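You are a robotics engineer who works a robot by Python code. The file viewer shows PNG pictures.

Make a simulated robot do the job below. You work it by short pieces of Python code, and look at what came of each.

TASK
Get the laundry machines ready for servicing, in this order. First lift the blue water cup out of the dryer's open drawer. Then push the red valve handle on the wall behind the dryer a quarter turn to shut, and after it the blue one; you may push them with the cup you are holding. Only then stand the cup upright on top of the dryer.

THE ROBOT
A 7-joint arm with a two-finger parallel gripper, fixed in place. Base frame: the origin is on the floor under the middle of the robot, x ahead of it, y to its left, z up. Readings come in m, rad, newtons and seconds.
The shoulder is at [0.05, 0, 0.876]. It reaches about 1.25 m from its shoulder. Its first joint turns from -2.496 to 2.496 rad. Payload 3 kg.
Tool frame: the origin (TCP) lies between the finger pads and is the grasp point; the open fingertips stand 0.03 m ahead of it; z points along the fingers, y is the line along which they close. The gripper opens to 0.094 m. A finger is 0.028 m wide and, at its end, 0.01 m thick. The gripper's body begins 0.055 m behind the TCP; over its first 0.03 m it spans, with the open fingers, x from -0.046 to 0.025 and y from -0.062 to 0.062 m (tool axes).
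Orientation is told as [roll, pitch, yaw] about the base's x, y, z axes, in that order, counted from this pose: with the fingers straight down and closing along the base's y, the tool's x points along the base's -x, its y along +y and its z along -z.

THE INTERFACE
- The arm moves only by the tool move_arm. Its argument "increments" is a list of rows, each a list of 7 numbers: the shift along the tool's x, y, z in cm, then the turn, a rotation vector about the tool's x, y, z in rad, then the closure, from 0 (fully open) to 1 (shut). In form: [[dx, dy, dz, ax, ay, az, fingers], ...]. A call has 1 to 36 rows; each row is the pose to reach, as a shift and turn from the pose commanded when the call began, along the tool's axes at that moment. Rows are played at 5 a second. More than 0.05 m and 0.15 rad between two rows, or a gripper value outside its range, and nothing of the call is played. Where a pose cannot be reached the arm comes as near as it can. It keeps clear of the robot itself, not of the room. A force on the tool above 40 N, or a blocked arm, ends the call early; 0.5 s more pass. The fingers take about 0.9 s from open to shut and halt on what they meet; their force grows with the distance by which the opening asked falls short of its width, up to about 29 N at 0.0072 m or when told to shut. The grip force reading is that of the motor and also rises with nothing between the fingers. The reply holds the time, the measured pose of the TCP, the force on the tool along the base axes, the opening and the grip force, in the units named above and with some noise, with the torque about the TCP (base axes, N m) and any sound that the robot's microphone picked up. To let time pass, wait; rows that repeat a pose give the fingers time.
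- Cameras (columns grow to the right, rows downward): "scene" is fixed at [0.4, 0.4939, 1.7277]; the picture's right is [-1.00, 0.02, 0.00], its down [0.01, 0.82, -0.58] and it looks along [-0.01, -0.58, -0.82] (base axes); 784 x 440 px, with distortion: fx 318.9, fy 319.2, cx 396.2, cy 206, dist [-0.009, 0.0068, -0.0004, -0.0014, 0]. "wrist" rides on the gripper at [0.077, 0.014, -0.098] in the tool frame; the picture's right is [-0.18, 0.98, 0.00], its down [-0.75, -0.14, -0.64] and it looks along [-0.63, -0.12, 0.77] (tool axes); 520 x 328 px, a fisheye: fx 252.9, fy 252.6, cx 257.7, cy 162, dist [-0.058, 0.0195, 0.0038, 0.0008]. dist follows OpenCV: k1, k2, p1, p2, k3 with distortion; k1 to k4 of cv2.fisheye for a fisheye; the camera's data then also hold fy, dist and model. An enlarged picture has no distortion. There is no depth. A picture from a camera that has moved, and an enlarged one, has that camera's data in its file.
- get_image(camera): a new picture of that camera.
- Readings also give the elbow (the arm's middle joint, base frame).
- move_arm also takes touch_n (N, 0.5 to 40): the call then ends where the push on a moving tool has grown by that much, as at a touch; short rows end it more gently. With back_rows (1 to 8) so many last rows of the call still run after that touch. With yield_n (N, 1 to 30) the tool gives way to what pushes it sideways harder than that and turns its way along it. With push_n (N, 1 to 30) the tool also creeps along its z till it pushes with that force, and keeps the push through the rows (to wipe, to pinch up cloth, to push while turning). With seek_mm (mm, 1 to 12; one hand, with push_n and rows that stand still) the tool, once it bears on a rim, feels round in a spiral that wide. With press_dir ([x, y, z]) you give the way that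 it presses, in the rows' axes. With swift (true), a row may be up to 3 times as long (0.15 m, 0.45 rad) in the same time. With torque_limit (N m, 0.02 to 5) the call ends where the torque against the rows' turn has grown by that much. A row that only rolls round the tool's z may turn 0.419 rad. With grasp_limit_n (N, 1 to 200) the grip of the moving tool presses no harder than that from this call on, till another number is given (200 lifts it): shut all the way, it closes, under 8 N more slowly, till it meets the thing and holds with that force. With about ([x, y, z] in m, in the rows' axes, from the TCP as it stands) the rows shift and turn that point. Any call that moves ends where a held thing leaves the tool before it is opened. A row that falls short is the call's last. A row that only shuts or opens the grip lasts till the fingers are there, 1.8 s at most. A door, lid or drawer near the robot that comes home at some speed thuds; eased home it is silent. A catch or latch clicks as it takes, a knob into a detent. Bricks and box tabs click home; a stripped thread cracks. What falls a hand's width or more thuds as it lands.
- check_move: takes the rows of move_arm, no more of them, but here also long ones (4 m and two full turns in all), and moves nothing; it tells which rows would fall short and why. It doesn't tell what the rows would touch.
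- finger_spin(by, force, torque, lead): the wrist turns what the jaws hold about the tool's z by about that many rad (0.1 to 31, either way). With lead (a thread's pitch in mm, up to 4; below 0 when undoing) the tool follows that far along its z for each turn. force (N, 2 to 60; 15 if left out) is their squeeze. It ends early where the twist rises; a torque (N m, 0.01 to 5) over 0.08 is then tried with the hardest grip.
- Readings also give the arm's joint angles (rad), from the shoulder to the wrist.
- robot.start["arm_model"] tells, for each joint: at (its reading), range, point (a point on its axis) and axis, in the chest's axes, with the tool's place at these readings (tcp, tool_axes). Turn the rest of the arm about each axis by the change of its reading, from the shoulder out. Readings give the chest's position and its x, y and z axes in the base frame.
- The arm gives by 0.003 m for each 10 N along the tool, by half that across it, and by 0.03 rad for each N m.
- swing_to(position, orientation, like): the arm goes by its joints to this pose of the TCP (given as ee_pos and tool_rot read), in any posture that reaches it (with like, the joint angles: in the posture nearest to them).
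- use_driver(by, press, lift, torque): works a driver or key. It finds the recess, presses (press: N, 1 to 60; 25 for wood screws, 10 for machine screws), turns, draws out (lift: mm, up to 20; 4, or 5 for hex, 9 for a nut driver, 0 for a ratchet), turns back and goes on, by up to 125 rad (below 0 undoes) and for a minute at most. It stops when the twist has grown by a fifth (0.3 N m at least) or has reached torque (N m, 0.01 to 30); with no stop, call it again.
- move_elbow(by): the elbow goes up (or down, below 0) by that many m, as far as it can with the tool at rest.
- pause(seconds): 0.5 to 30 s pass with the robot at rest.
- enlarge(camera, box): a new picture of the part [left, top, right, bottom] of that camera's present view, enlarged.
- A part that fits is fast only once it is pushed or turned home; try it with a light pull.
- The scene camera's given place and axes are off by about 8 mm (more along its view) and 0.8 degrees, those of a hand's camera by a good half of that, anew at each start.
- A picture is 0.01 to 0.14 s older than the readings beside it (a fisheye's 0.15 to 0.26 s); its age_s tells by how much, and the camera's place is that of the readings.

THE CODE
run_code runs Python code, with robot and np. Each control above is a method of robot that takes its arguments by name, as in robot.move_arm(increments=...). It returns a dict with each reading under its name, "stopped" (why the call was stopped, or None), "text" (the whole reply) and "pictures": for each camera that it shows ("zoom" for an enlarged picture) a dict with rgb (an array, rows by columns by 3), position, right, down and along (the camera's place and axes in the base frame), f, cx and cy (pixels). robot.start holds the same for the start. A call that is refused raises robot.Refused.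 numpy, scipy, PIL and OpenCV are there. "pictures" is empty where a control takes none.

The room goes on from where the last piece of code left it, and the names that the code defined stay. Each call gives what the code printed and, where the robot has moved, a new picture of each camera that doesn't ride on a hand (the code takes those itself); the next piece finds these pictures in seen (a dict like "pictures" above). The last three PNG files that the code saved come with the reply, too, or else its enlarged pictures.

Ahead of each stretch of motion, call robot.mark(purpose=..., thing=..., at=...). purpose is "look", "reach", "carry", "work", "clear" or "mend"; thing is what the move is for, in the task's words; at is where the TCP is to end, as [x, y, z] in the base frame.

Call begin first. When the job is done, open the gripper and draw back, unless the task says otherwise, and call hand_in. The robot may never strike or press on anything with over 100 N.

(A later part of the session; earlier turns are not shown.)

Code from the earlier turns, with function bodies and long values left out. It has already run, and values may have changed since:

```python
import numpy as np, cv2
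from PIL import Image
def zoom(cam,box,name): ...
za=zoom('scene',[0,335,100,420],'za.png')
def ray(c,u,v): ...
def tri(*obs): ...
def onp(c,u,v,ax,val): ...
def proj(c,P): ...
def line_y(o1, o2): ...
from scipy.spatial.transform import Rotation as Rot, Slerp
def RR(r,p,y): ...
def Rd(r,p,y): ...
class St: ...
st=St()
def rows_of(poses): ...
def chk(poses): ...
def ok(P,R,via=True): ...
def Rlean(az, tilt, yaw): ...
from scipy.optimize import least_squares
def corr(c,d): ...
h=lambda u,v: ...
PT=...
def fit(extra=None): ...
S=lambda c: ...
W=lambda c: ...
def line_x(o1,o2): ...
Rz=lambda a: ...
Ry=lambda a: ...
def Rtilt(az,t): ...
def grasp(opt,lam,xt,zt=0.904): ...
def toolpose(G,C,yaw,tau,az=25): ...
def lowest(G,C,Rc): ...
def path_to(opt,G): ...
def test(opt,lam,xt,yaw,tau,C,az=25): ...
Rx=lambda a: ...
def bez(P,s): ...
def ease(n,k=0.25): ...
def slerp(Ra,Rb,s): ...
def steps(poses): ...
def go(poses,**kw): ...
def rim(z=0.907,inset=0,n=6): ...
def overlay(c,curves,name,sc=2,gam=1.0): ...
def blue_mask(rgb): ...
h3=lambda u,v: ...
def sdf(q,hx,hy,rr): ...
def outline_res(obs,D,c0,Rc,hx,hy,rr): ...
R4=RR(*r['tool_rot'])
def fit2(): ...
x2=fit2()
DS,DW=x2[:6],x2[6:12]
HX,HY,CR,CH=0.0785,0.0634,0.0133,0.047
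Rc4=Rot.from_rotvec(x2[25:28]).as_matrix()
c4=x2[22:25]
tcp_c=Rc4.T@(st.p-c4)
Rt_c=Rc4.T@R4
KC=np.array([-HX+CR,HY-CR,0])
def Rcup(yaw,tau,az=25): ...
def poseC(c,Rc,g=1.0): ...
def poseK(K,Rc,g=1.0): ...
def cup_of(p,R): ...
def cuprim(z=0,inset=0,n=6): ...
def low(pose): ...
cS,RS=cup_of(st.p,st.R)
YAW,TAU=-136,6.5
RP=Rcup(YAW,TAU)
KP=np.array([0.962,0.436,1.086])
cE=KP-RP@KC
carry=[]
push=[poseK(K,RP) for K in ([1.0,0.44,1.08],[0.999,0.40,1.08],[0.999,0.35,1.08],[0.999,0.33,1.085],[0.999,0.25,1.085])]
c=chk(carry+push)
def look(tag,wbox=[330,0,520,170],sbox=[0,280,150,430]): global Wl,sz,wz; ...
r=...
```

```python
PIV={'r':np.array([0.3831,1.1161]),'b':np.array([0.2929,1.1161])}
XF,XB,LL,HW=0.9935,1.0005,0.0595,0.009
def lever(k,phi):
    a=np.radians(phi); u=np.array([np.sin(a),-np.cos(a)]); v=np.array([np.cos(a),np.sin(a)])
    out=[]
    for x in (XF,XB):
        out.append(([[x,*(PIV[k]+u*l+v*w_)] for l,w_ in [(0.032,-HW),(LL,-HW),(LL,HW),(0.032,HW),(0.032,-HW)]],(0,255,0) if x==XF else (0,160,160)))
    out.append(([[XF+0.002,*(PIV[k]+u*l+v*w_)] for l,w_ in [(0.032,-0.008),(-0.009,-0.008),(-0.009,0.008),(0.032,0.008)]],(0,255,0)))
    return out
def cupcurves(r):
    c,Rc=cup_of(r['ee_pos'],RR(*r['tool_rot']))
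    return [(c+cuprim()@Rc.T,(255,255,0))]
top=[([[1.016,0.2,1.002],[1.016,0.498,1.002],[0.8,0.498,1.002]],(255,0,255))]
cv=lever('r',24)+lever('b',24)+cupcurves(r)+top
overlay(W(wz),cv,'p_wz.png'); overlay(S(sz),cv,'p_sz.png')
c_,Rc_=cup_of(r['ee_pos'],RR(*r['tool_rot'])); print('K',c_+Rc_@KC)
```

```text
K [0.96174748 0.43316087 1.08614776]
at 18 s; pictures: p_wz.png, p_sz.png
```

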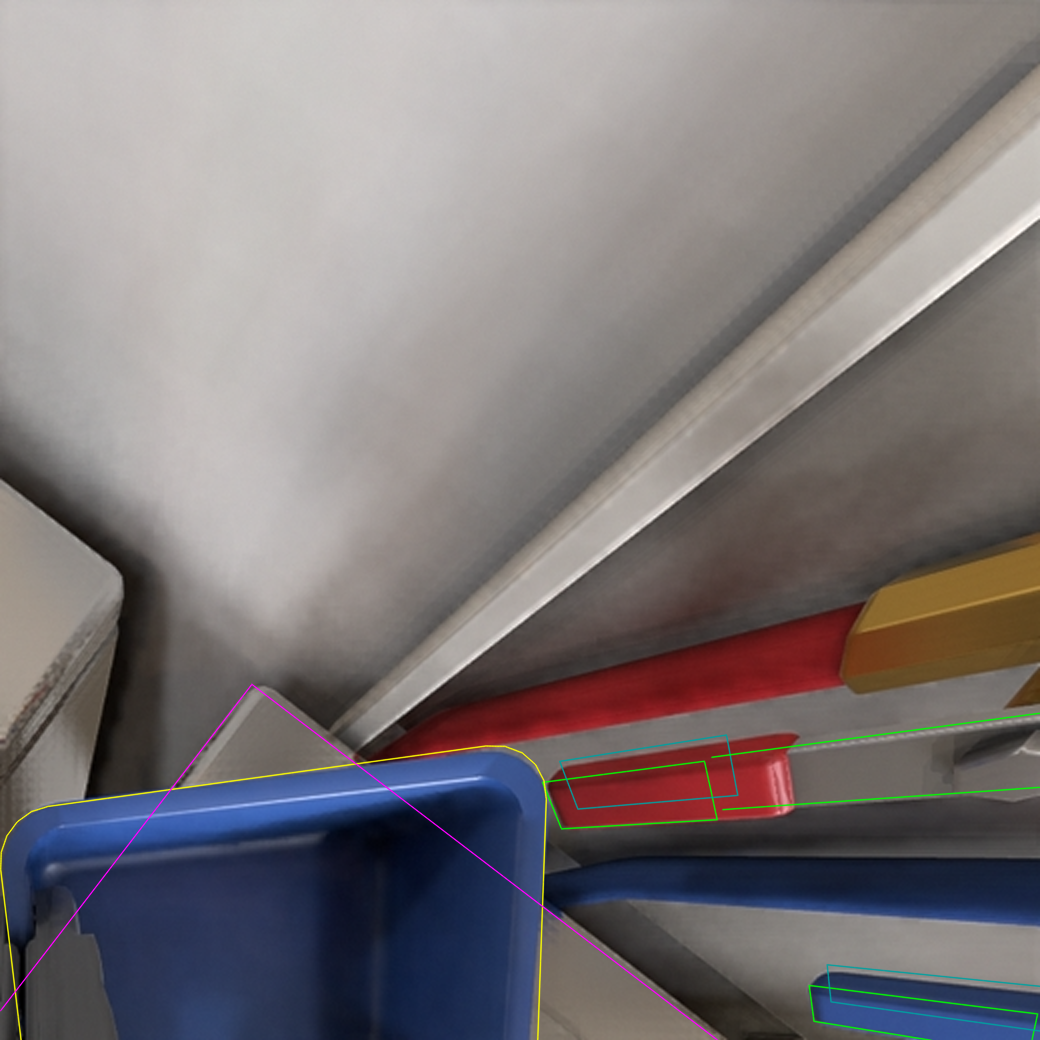

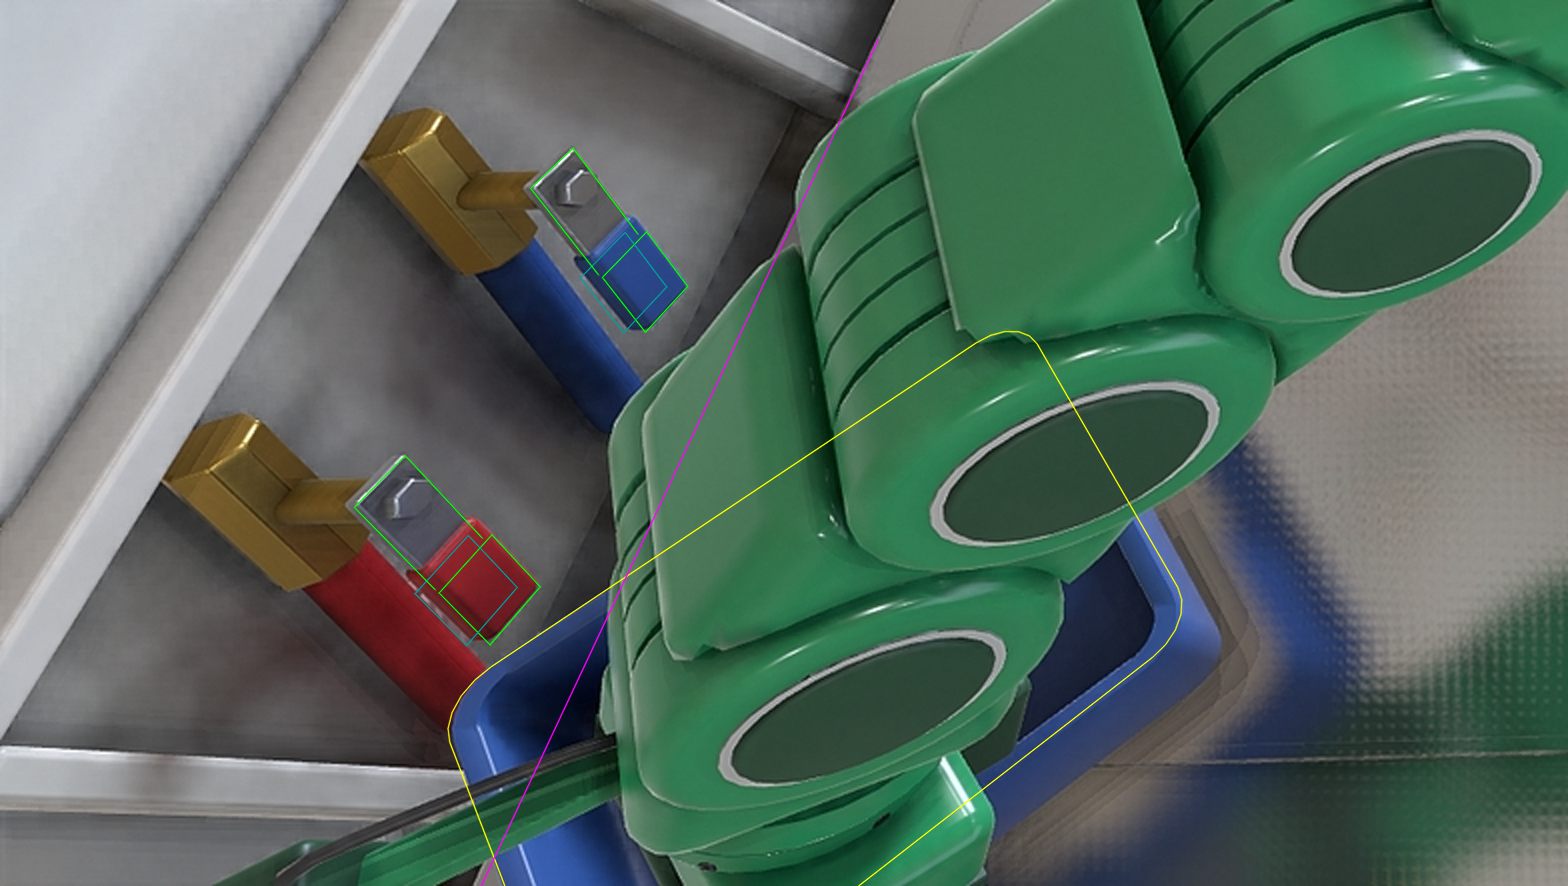

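```python
st.p=np.array(r['ee_pos']); st.R=RR(*r['tool_rot'])
def Kof(r): 
    c_,Rc_=cup_of(r['ee_pos'],RR(*r['tool_rot'])); return (c_+Rc_@KC).round(4)
def along(pts,step):
    pts=np.array(pts,float); d=np.r_[0,np.cumsum(np.linalg.norm(np.diff(pts,axis=0),axis=1))]
    n=max(1,int(np.ceil(d[-1]/step))); s=np.linspace(0,d[-1],n+1)[1:]
    return np.array([np.interp(s,d,pts[:,i]) for i in range(3)]).T
K0=Kof(r)
pts=[bez([K0,[0.985,0.444,1.082],[0.996,0.447,1.079],[0.993,0.432,1.079]],s) for s in np.linspace(0,1,12)]+[[0.993,0.412,1.078]]
poses=[poseK(K,RP) for K in along(pts,0.005)]
print(len(poses),min(low(p) for p in poses)); c=chk(poses)
def look2(r,ph_r,ph_b,tag='p'):
    global Wl,wz,sz
    wz=robot.enlarge(camera='wrist',box=[370,10,520,190])['pictures']['zoom']
    sz=robot.enlarge(camera='scene',box=[0,280,150,430])['pictures']['zoom']
    cv=lever('r',ph_r)+lever('b',ph_b)+cupcurves(r)
    overlay(W(wz),cv,tag+'_wz.png'); overlay(S(sz),cv,tag+'_sz.png'); print('K',Kof(r))
if 'every' in c['text']:
    robot.mark(purpose='work',thing='red valve handle',at=[float(v) for v in poseK([0.993,0.364,1.089],RP)[0].round(3)])
    r=go(poses,touch_n=6); look2(r,2,24)
```

```text
13 1.0124
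every row is in reach
t: 21.3
ee_pos: [0.8942, 0.4858, 1.0698]
tool_rot: [0.106, 0.652, -2.273]
wrist_force: [-0.3, 0.6, -0.5]
torque: [0.07, 0.02, -0.01]
width: 0.0064
grip_force: 28.6
joint angles: [-0.368, 0.424, -0.082, 0.005, 0.147, 0.398, 2.841]
elbow: [0.5489, 0.2597, 1.2287]
joints allow a turn about the tool's z of: [0.175, -5.934]
chest position: [-0.0008, -0.006, 0.9623]
chest axes: [[1.0, -0.0004, -0.0002], [0.0004, 1.0, 0.0072], [0.0002, -0.0072, 1.0]]
stopped in row 12: the force on the tool changed by as much as was asked; the commanded pose now lies on the row's line, as far along as the tool got
err [-0.0005  0.0161  0.001 ] [-0.0024 -0.0023  0.0004]
K [0.9925 0.4281 1.0794]
at 21 s; pictures: scene, p_wz.png, p_sz.png
```

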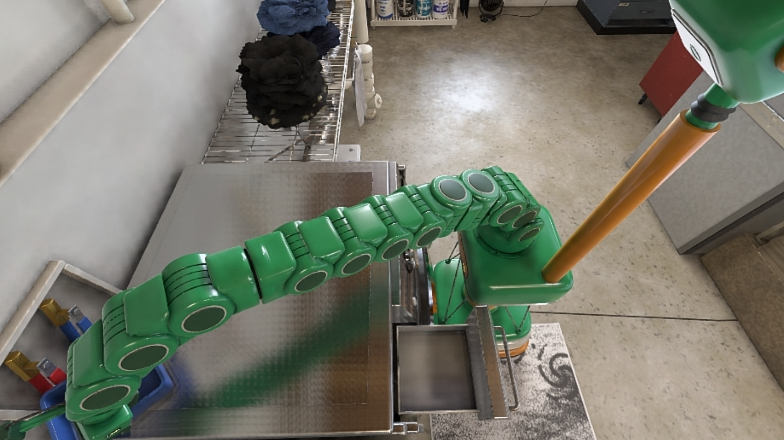

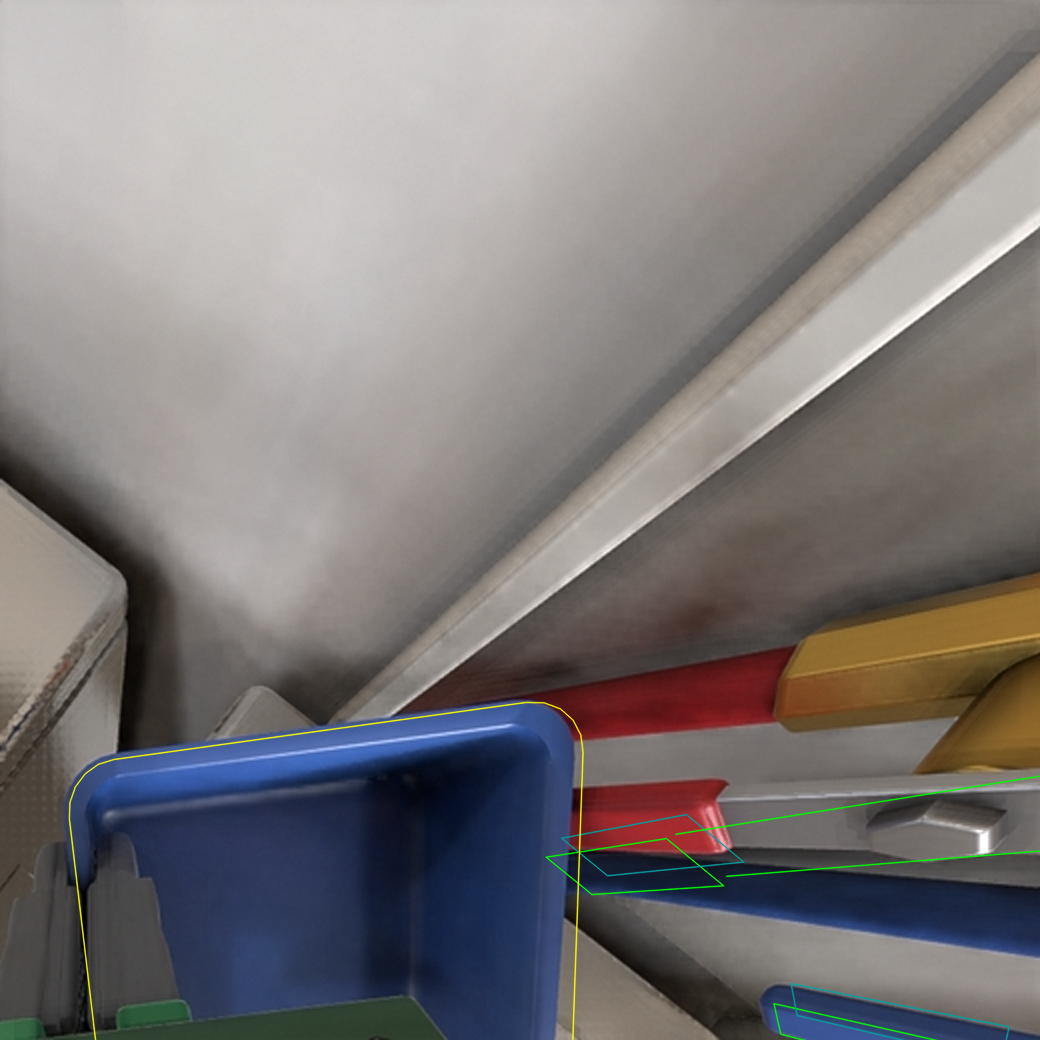

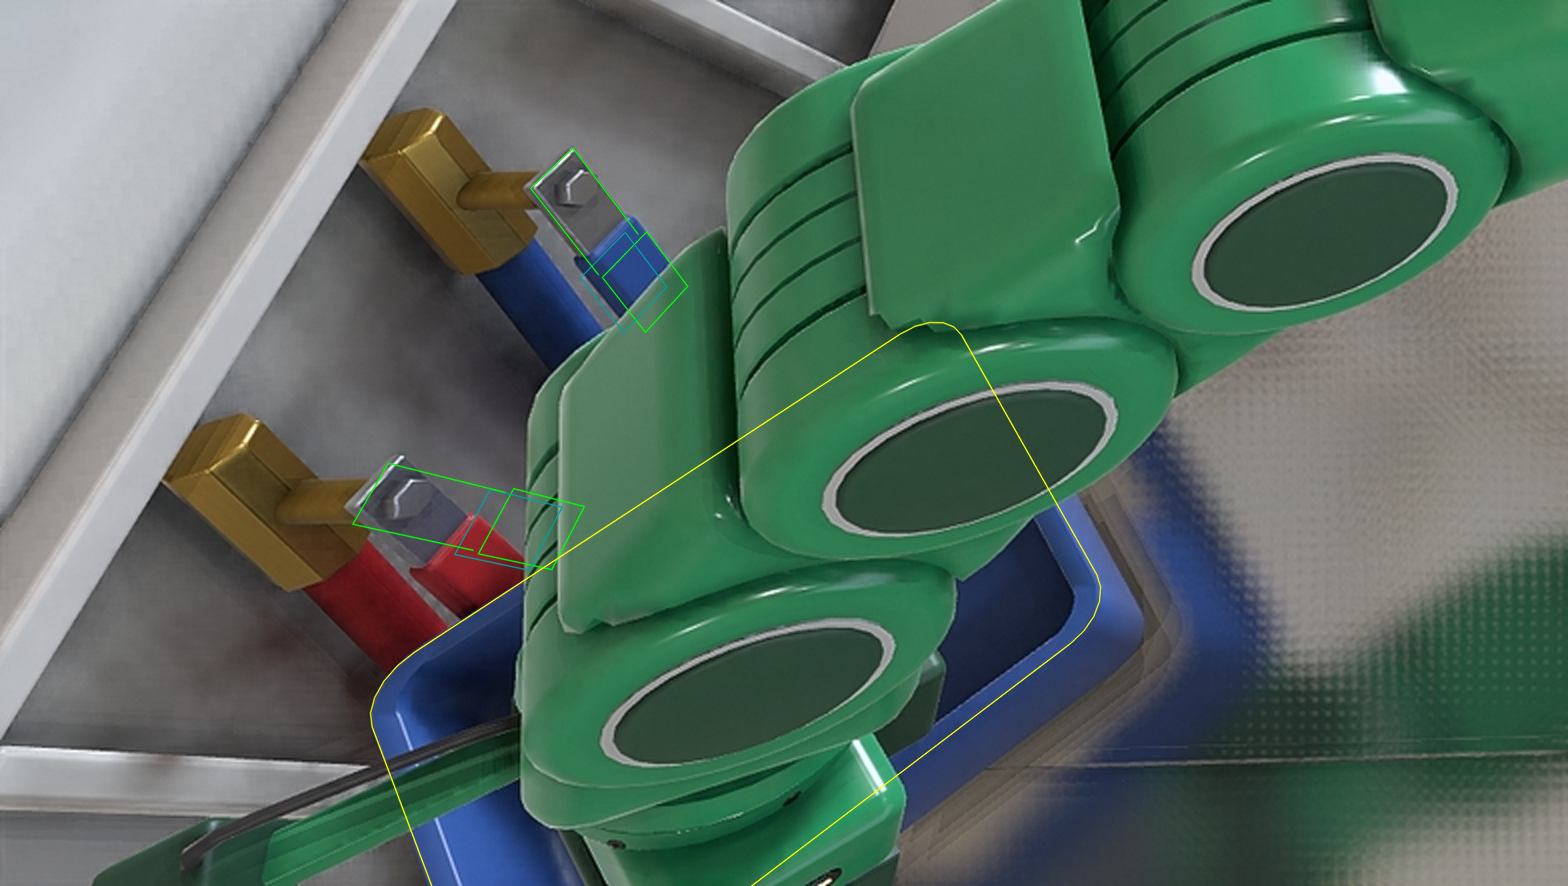

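```python
za2=robot.enlarge(camera='scene',box=[0,335,100,420])['pictures']['zoom']
a=za['rgb'][80:300,280:500]; b=za2['rgb'][80:300,280:500]
mix=np.dstack([a[...,0],b[...,0],b[...,0]])
Image.fromarray(cv2.resize(np.hstack([a,b,mix]),None,fx=2.4,fy=2.4,interpolation=cv2.INTER_CUBIC)).save('cmp.png')
W5=robot.get_image(camera='wrist')['pictures']['wrist']
g=lambda im:np.clip(blue_mask(im)*600,0,255).astype(np.uint8)
Image.fromarray(cv2.resize(np.dstack([g(Wl['rgb']),g(W5['rgb']),g(W5['rgb'])])[30:280,220:500],None,fx=4,fy=4,interpolation=cv2.INTER_CUBIC)).save('cmp2.png')
```

```text
at 21 s; pictures: cmp.png, cmp2.png
```

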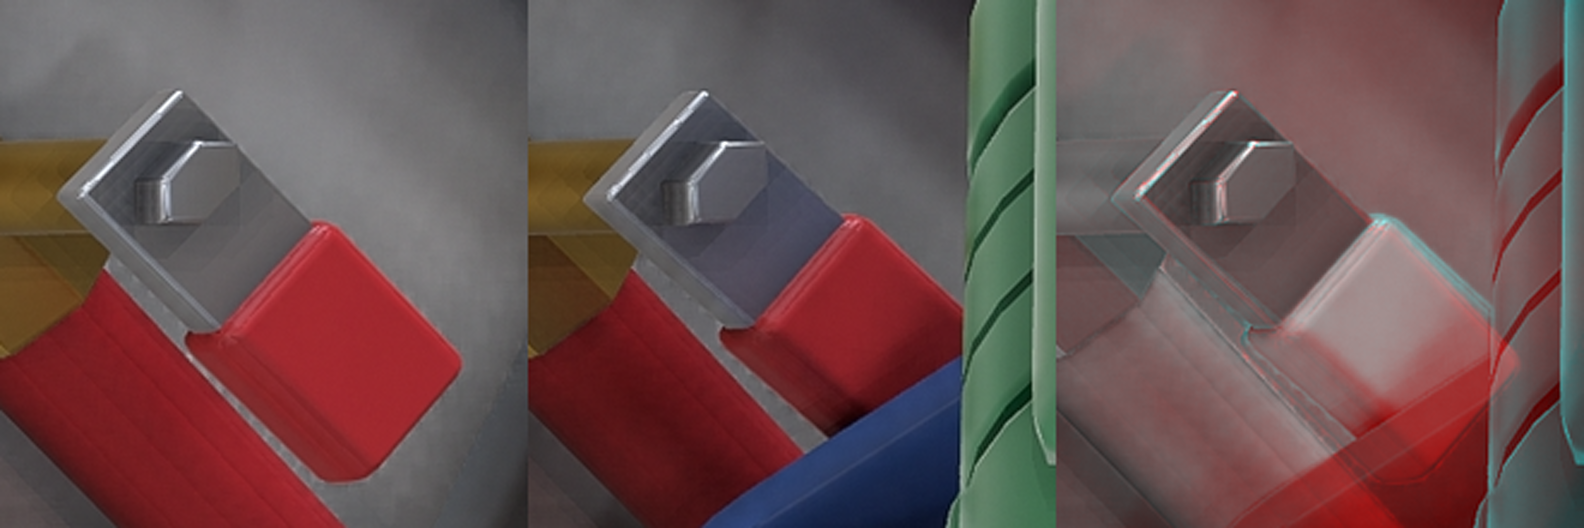

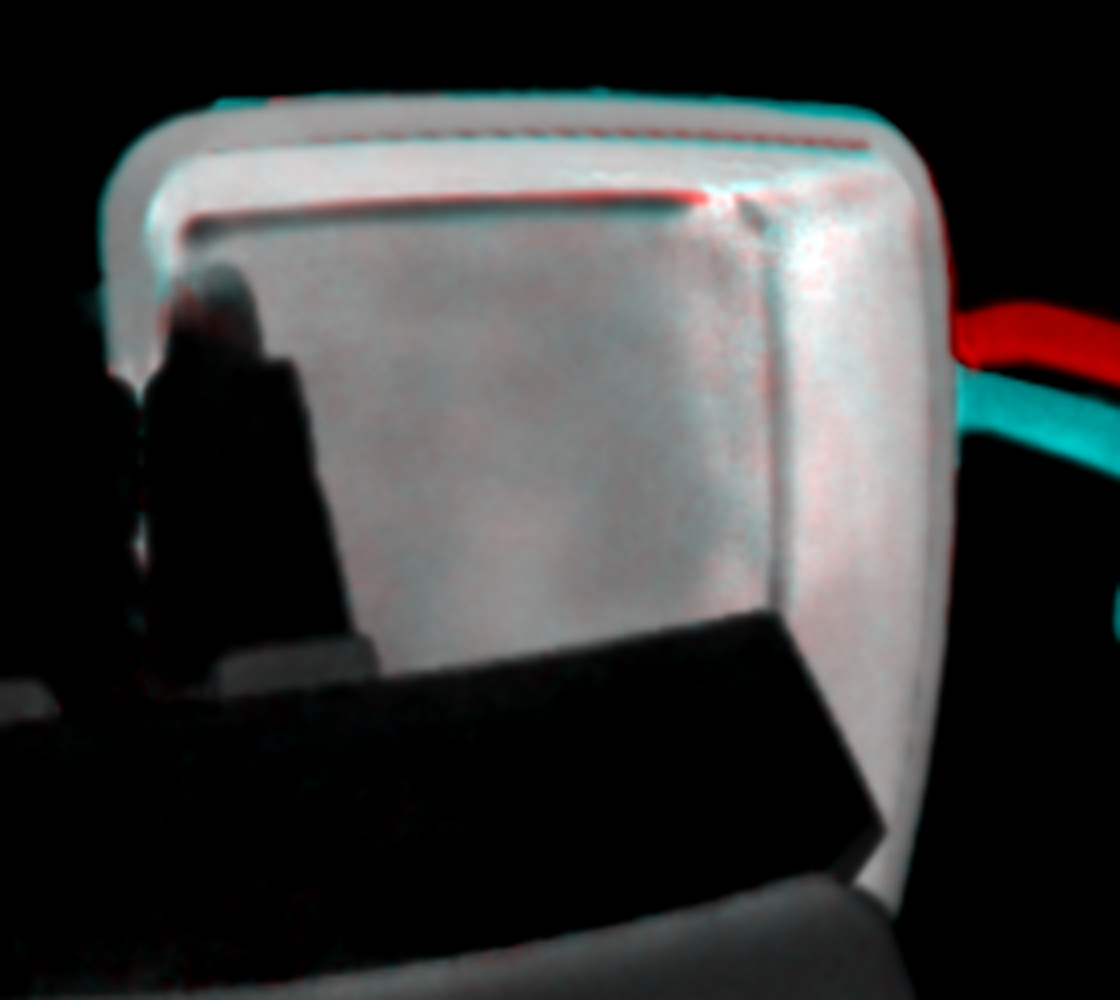

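```python
K0=Kof(r)
ar=[bez([K0,[0.962,0.437,1.080],[0.958,0.395,1.080],[0.955,0.352,1.080],[0.993,0.358,1.078]],s) for s in ease(9,0.3)]
print(np.round(ar,4))
def clear_lever(K,Rc,k,phi):
    # smallest gap between the cup's wall and the lever's front edges
    a=np.radians(phi); u=np.array([np.sin(a),-np.cos(a)]); v=np.array([np.cos(a),np.sin(a)])
    P=np.array([[x,*(PIV[k]+u*l+v*w_)] for x in (XF,XB) for l in np.linspace(-0.009,LL,40) for w_ in (-HW,0,HW)])
    q=(P-(np.array(K)-Rc@KC))@Rc
    d=[]
    for p in q:
        s=sdf(p[:2],HX,HY,CR)
        d.append(np.hypot(max(s,0),p[2]) if p[2]>0 else s)
    return round(min(d),4)
print([(clear_lever(K,RP,'r',22),clear_lever(K,RP,'b',24)) for K in ar])
arc=[[0.993,0.358,1.078],[0.993,0.372,1.078],[0.993,0.386,1.079],[0.993,0.398,1.082],[0.993,0.410,1.090],[0.993,0.422,1.100],[0.993,0.433,1.112],[0.993,0.438,1.124]]
def angle_for(K,Rc,k):
    for ph in np.arange(20,135,1.0):
        if clear_lever(K,Rc,k,ph)>0: return ph
print([angle_for(K,RP,'r') for K in arc])
c=chk([poseK(K,RP) for K in ar+arc+[[0.993,0.44,1.132]]])
```

```text
[[0.9891 0.4289 1.0795]
 [0.9803 0.4284 1.0796]
 [0.9699 0.42   1.0798]
 [0.9638 0.4038 1.0799]
 [0.9627 0.3851 1.0798]
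 [0.9674 0.3684 1.0794]
 [0.9783 0.3589 1.0788]
 [0.9888 0.3575 1.0782]
 [0.993  0.358  1.078 ]]
[(np.float64(0.0001), np.float64(0.0638)), (np.float64(0.0059), np.float64(0.0696)), (np.float64(0.0097), np.float64(0.0707)), (np.float64(0.0143), np.float64(0.0633)), (np.float64(0.0169), np.float64(0.0505)), (np.float64(0.0187), np.float64(0.0353)), (np.float64(0.0172), np.float64(0.0209)), (np.float64(0.0111), np.float64(0.0127)), (np.float64(0.008), np.float64(0.0101))]
[np.float64(20.0), np.float64(25.0), np.float64(43.0), np.float64(56.0), np.float64(71.0), np.float64(84.0), np.float64(20.0), np.float64(20.0)]
would fall short: row 17, 18 (row 17: the arm can't take that pose from this posture; short by 0.014 m and 0.0 rad; no clear posture reaches the last pose from here; it does with the tool turned by [0.227, -0.017, 0.122] rad about the base axes)
at 21 s; pictures: scene
```

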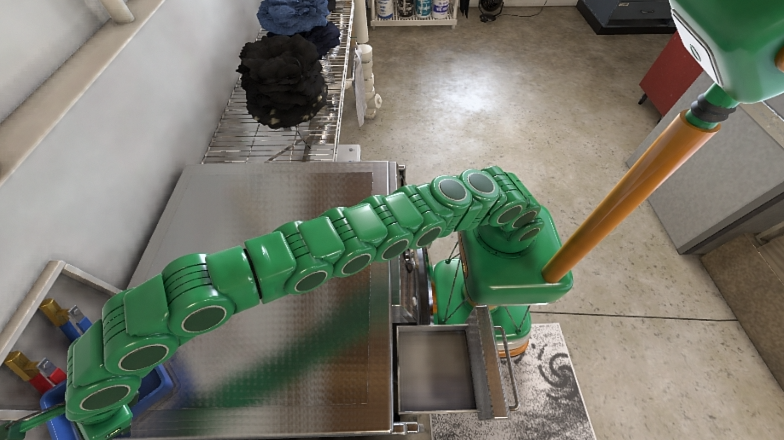

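```python
YAW=-130; RQ=Rcup(YAW,6.5)
ss=ease(9,0.3)
poses=[poseK(K,slerp(RP,RQ,s)) for K,s in zip(ar,ss)]
print(steps(poses),min(low(p) for p in poses),[(clear_lever(K,slerp(RP,RQ,s),'r',22),clear_lever(K,slerp(RP,RQ,s),'b',24)) for K,s in zip(ar,ss)][-3:])
robot.mark(purpose='mend',thing='red valve handle',at=[float(v) for v in poses[-1][0].round(3)])
r=go(poses)
if r['stopped'] is None:
    robot.mark(purpose='work',thing='red valve handle',at=[float(v) for v in poseK([0.993,0.438,1.124],Rcup(YAW,12))[0].round(3)])
    poses=[poseK(K,RQ) for K in along(arc[:4],0.005)]
    r=go(poses,touch_n=6)
look2(r,57,24)
```

```text
(np.float64(0.020526162530162564), 0.016534698176788445) 1.0119 [(np.float64(0.0179), np.float64(0.0195)), (np.float64(0.0128), np.float64(0.0105)), (np.float64(0.01), np.float64(0.0075))]
t: 23.5
ee_pos: [0.8912, 0.4046, 1.0667]
tool_rot: [0.111, 0.647, -2.166]
wrist_force: [-1.5, -0.2, 0.1]
torque: [0.07, 0.03, 0.01]
width: 0.0064
grip_force: 29.0
joint angles: [-0.314, 0.353, -0.047, 0.12, 0.318, 0.335, 2.525]
elbow: [0.5435, 0.197, 1.285]
joints allow a turn about the tool's z of: [0.524, -5.76]
chest position: [-0.0008, -0.006, 0.9623]
chest axes: [[1.0, -0.0004, -0.0002], [0.0004, 1.0, 0.0072], [0.0002, -0.0072, 1.0]]
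err [ 0.0019 -0.0005 -0.001 ] [0.0019 0.0025 0.0003]
t: 25.6
ee_pos: [0.8905, 0.4307, 1.0677]
tool_rot: [0.11, 0.65, -2.183]
wrist_force: [-2.5, -1.4, -0.2]
torque: [0.06, 0.08, -0.34]
width: 0.0066
grip_force: 28.9
joint angles: [-0.333, 0.368, -0.056, 0.098, 0.281, 0.344, 2.602]
elbow: [0.5459, 0.2135, 1.2749]
joints allow a turn about the tool's z of: [0.524, -5.76]
chest position: [-0.0008, -0.0061, 0.9623]
chest axes: [[1.0, -0.0004, -0.0002], [0.0004, 1.0, 0.0073], [0.0002, -0.0073, 1.0]]
stopped in row 8: the force on the tool changed by as much as was asked; the commanded pose now lies on the row's line, as far along as the tool got
err [ 0.0012 -0.0144 -0.004 ] [ 0.0048  0.0014 -0.0161]
K [0.9935 0.3819 1.0776]
at 26 s; pictures: scene, p_wz.png, p_sz.png
```

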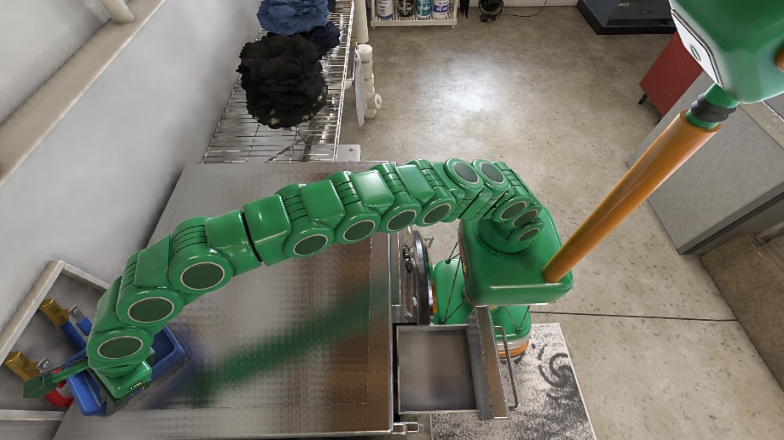

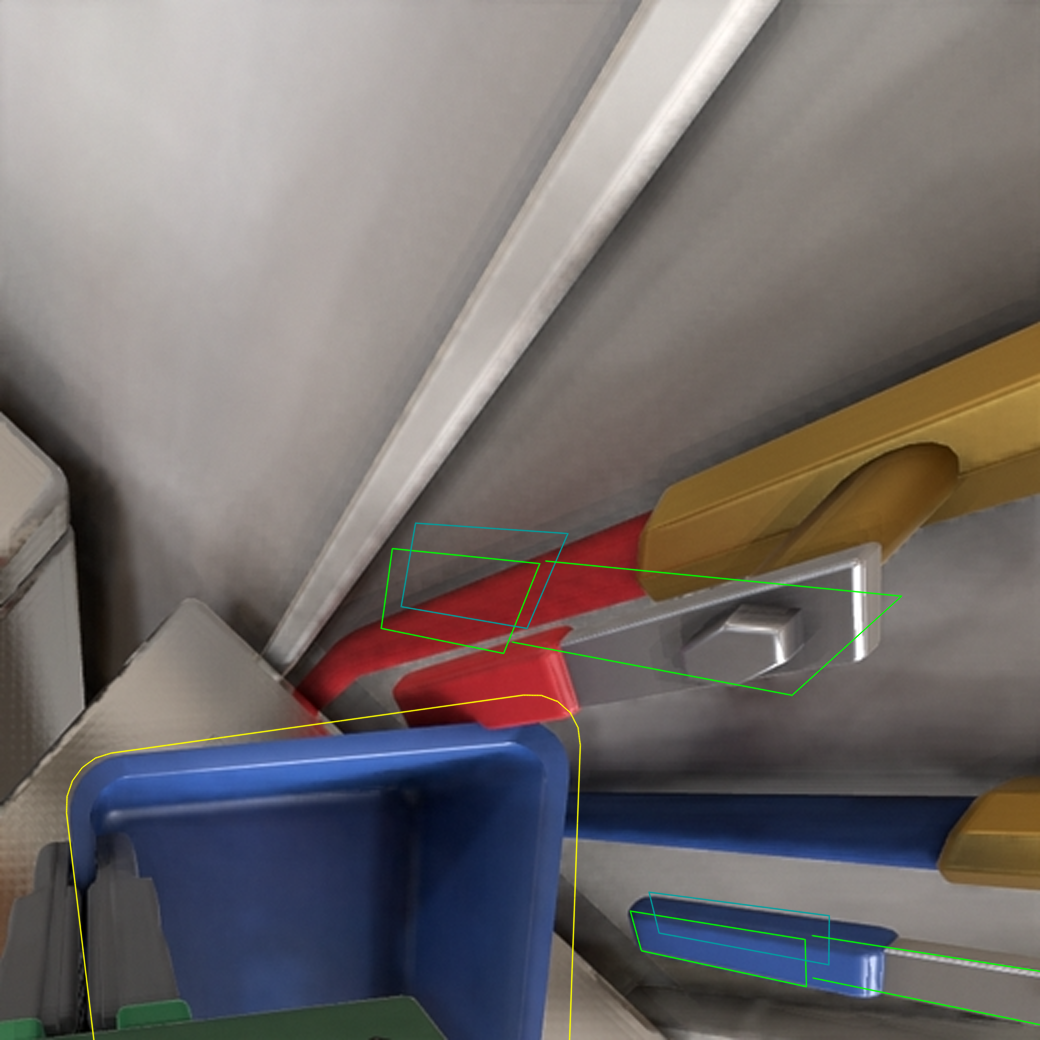

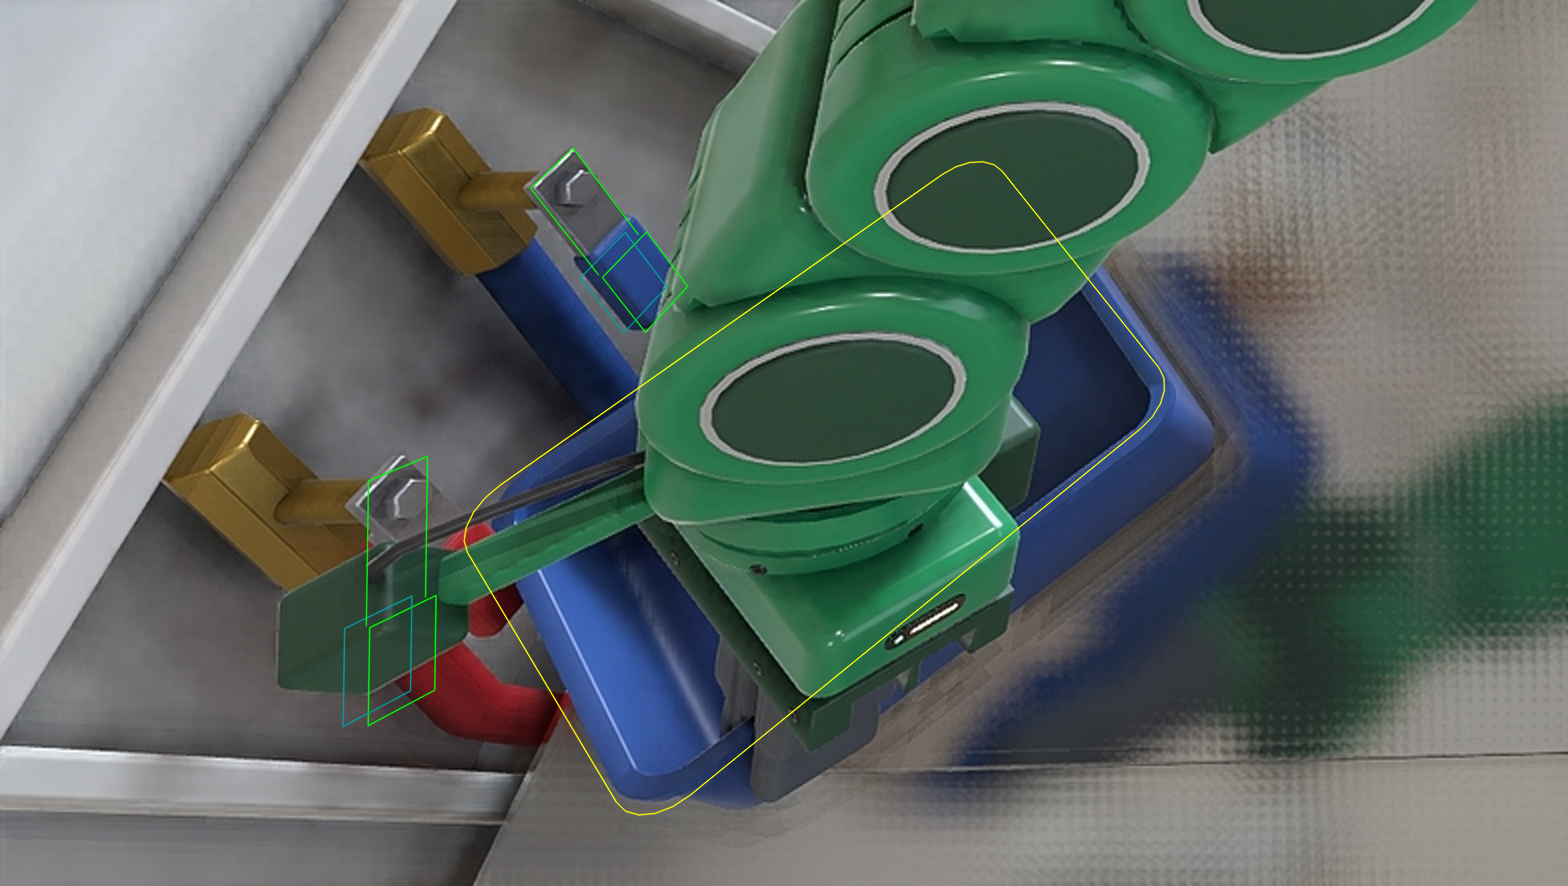

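```python
za3=robot.enlarge(camera='scene',box=[0,335,100,420])['pictures']['zoom']
a=za['rgb'][80:300,280:500]; b=za3['rgb'][80:300,280:500]
mix=np.dstack([a[...,0],b[...,0],b[...,0]])
Image.fromarray(cv2.resize(np.hstack([a,b,mix]),None,fx=2.4,fy=2.4,interpolation=cv2.INTER_CUBIC)).save('cmp.png')
W6=robot.get_image(camera='wrist')['pictures']['wrist']
overlay(W6,[],'a2.png',sc=3,gam=0.7)
overlay(W(wz),lever('r',24)+lever('b',24),'a3.png')
```

```text
at 26 s; pictures: cmp.png, a2.png, a3.png
```

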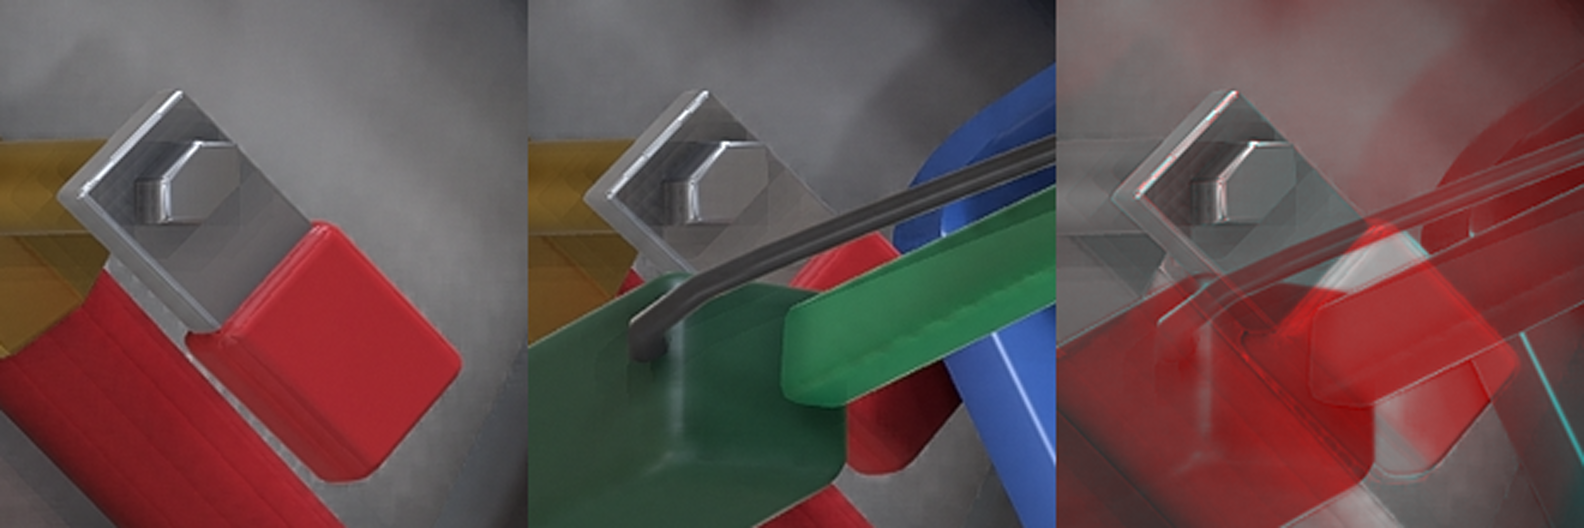

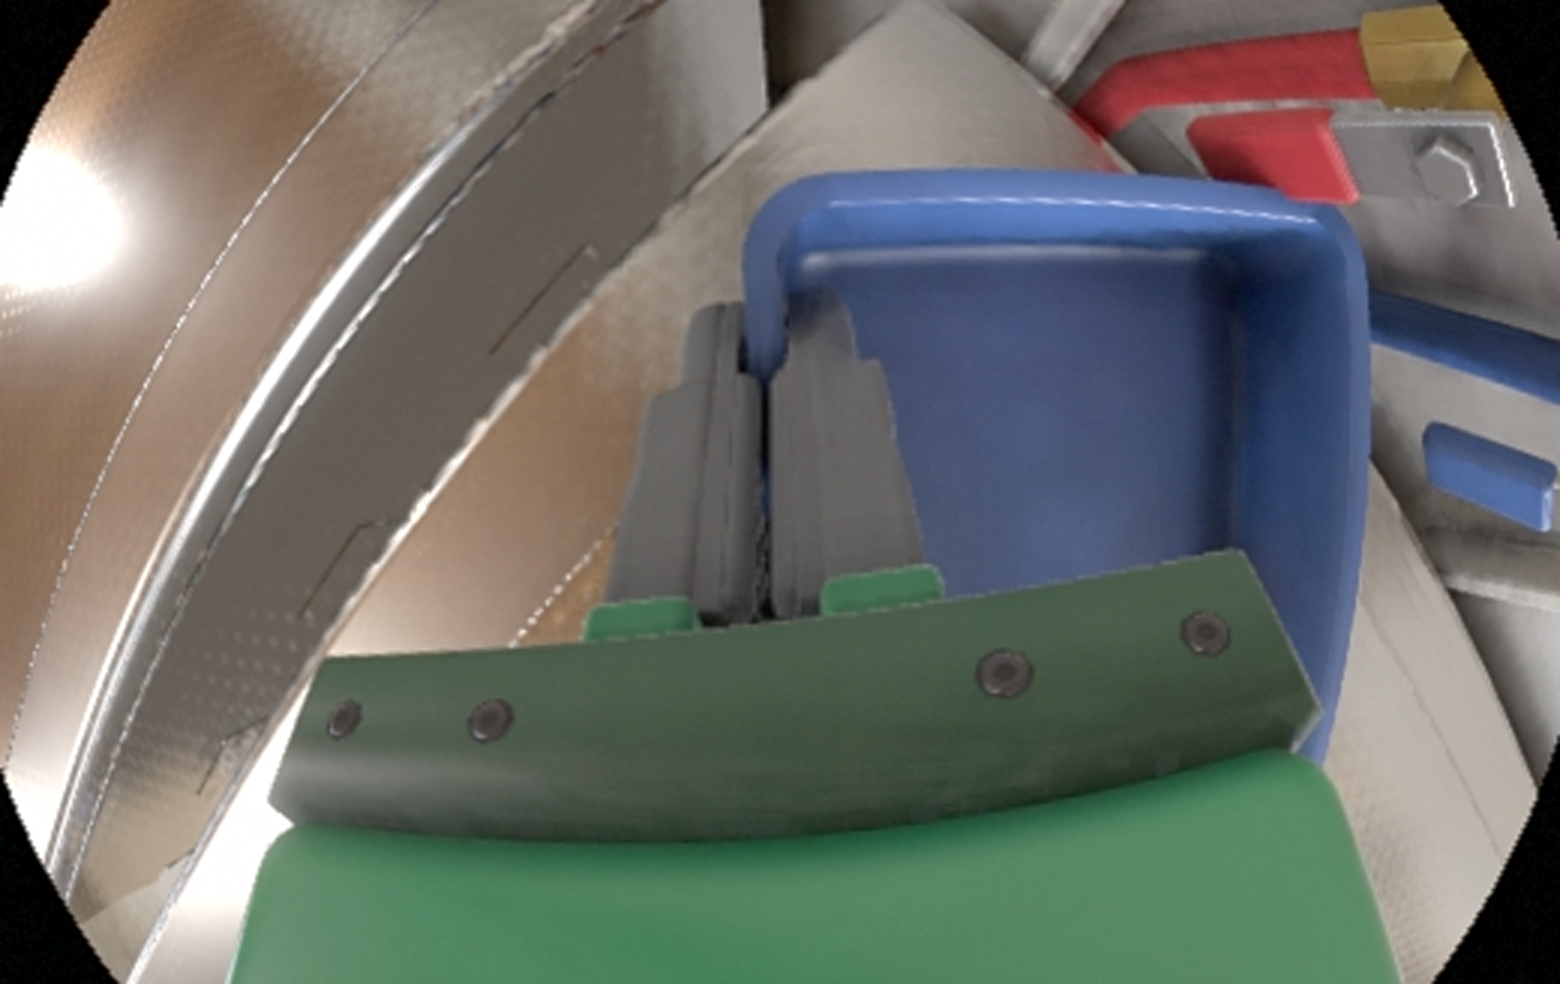

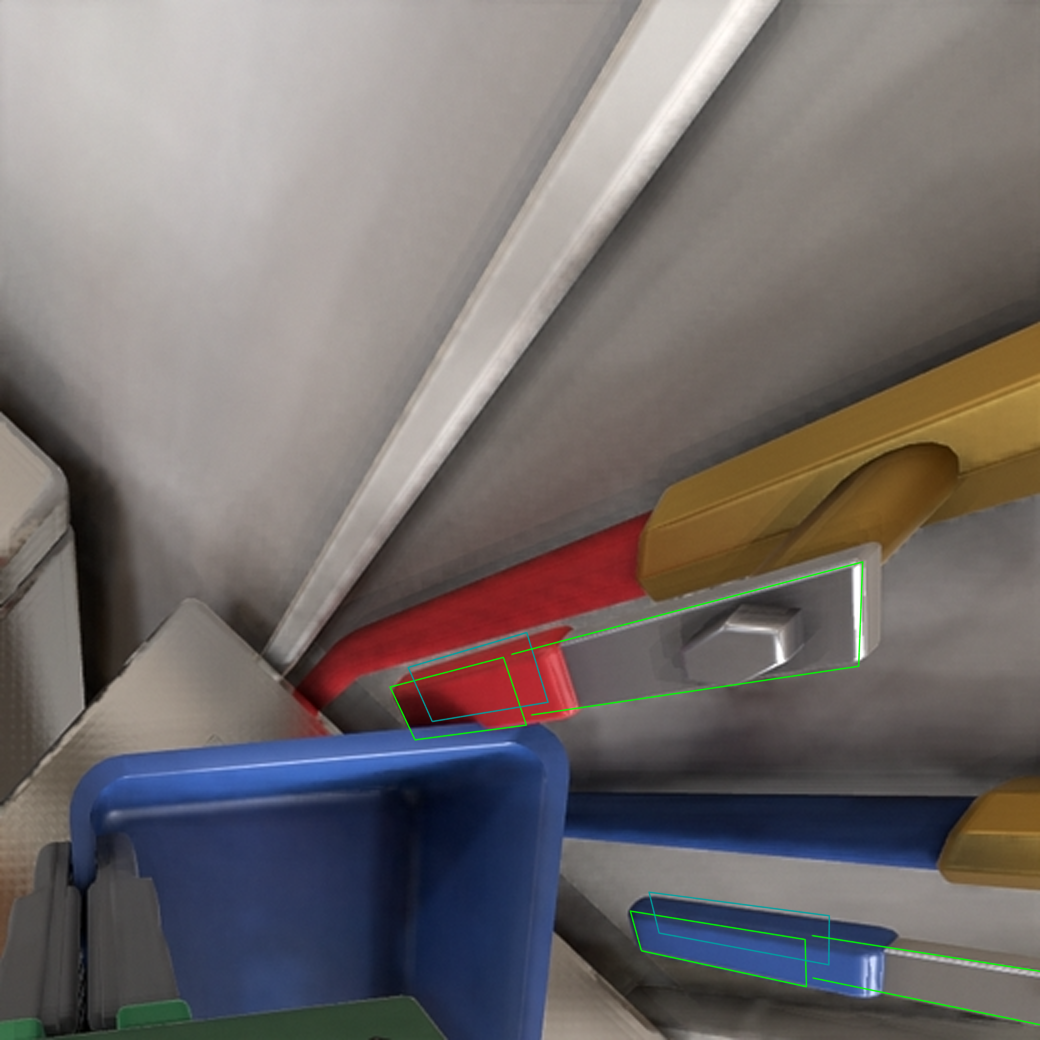

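```python
def fit_cup(obs,r,prior=True):
    p=np.array(r['ee_pos']);R=RR(*r['tool_rot']); c0,Rc0=cup_of(p,R)
    pad=p+R[:,2]*0.015
    def pose(x):
        dR=Rc0@Rot.from_rotvec(x[3:]).as_matrix()@Rc0.T
        return pad+dR@(c0-pad)+Rc0@x[:3],dR@Rc0
    def res(x):
        c,Rc=pose(x)
        return np.r_[outline_res(obs,{'s':DS,'w':DW},c,Rc,HX,HY,CR),x[:3]/[0.002,0.0007,0.002]]
    s=least_squares(res,np.zeros(6),x_scale=0.01); c,Rc=pose(s.x)
    print('cost',round(s.cost,1),'shift',s.x[:3].round(4),'rot deg (cup axes)',np.degrees(s.x[3:]).round(2),'K',(c+Rc@KC).round(4),'low',(c+cuprim(-CH,0.002)@Rc.T)[:,2].min().round(4))
    return c,Rc,p,R
_=fit_cup([('w',W6,[h3(*q) for q in [(743,280),(760,210),(820,174),(950,170),(1100,173),(1250,185),(1335,205),(1364,260),(1370,400),(1364,550),(1345,680),(1328,755)]]),
 ('s',sz,[h(*q) for q in [(492,525),(506,492),(570,440),(632,402),(560,675),(618,783),(650,802),(1100,275),(1162,375),(1150,420),(1060,492)]])],r)
for yaw in (-130,-136):
  for y,z in ((0.44,1.075),(0.42,1.068),(0.405,1.064),(0.38,1.066),(0.35,1.08)):
    for tau in (0,1,2,3,4,5,6,7):
        t=robot.check_move(increments=rows_of([poseK([0.97,y,1.08],Rcup(yaw,6)),poseK([0.996,y,z],Rcup(yaw,tau))]))['text']
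        if 'every' in t: print(yaw,y,z,tau,low(poseK([0.993,y,z],Rcup(yaw,tau)))); break
```

```text
cost 21.0 shift [0.0011 0.0003 0.0035] rot deg (cup axes) [-4.16  0.95 -1.78] K [0.9921 0.3774 1.073 ] low 1.0091
-130 0.44 1.075 4 1.0161
-130 0.42 1.068 1 1.018
-130 0.405 1.064 0 1.017
-130 0.38 1.066 0 1.019
-130 0.35 1.08 0 1.033
-136 0.44 1.075 5 1.0136
-136 0.42 1.068 2 1.0152
-136 0.405 1.064 1 1.0141
-136 0.38 1.066 0 1.019
-136 0.35 1.08 0 1.033
at 26 s; pictures: scene
```

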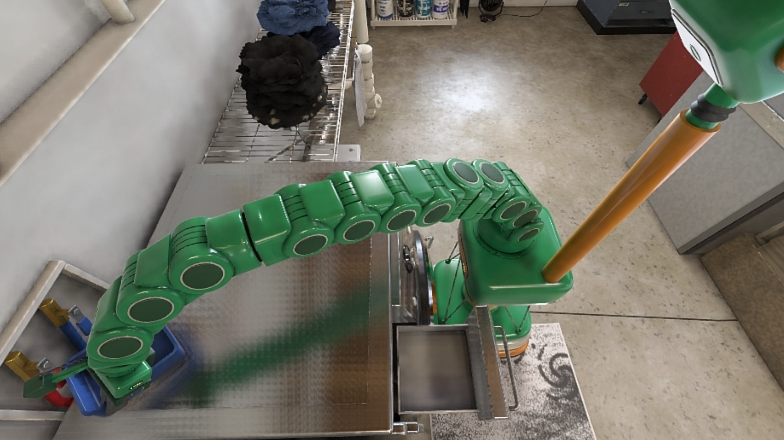

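```python
K0=Kof(r); Rc_now=cup_of(r['ee_pos'],RR(*r['tool_rot']))[1]
RQ=Rcup(-138,6)
ss=ease(10,0.3)
ar=[bez([K0,[0.965,0.345,1.081],[0.955,0.385,1.083],[0.955,0.45,1.082],[0.993,0.443,1.079]],s) for s in ss]
Rs=[slerp(Rc_now,RQ,s) for s in ss]
poses=[poseK(K,R) for K,R in zip(ar,Rs)]
print(steps(poses),min(low(p) for p in poses),[(float(clear_lever(K,R,'r',23)),float(clear_lever(K,R,'b',24))) for K,R in zip(ar,Rs)])
c=chk(poses)
if 'every' in c['text']:
    robot.mark(purpose='mend',thing='red valve handle',at=[float(v) for v in poses[-1][0].round(3)])
    r=go(poses); look2(r,23,24)
    W7=robot.get_image(camera='wrist')['pictures']['wrist']; overlay(W7,[],'a2.png',sc=3,gam=0.7)
```

```text
(np.float64(0.021995526772803312), 0.017647040007509836) 1.0119 [(-0.0032, 0.0233), (0.0056, 0.0244), (0.0133, 0.0303), (0.0158, 0.0422), (0.0155, 0.057), (0.0152, 0.0712), (0.0158, 0.0805), (0.0152, 0.081), (0.0103, 0.0766), (0.0077, 0.0741)]
every row is in reach
t: 28.3
ee_pos: [0.8937, 0.5035, 1.0684]
tool_rot: [0.102, 0.644, -2.298]
wrist_force: [-0.1, 0.0, -0.3]
torque: [0.03, 0.01, -0.02]
width: 0.0064
grip_force: 28.9
joint angles: [-0.466, 0.478, -0.035, -0.084, 0.091, 0.466, 2.88]
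elbow: [0.5582, 0.2832, 1.1866]
joints allow a turn about the tool's z of: [0.175, -5.76]
chest position: [-0.0008, -0.006, 0.9622]
chest axes: [[1.0, -0.0004, -0.0002], [0.0004, 1.0, 0.0072], [0.0002, -0.0072, 1.0]]
err [-0.003  -0.0006 -0.0023] [-0.0062 -0.0041  0.0126]
K [0.9907 0.4436 1.0775]
at 28 s; pictures: scene, p_wz.png, p_sz.png, a2.png
```

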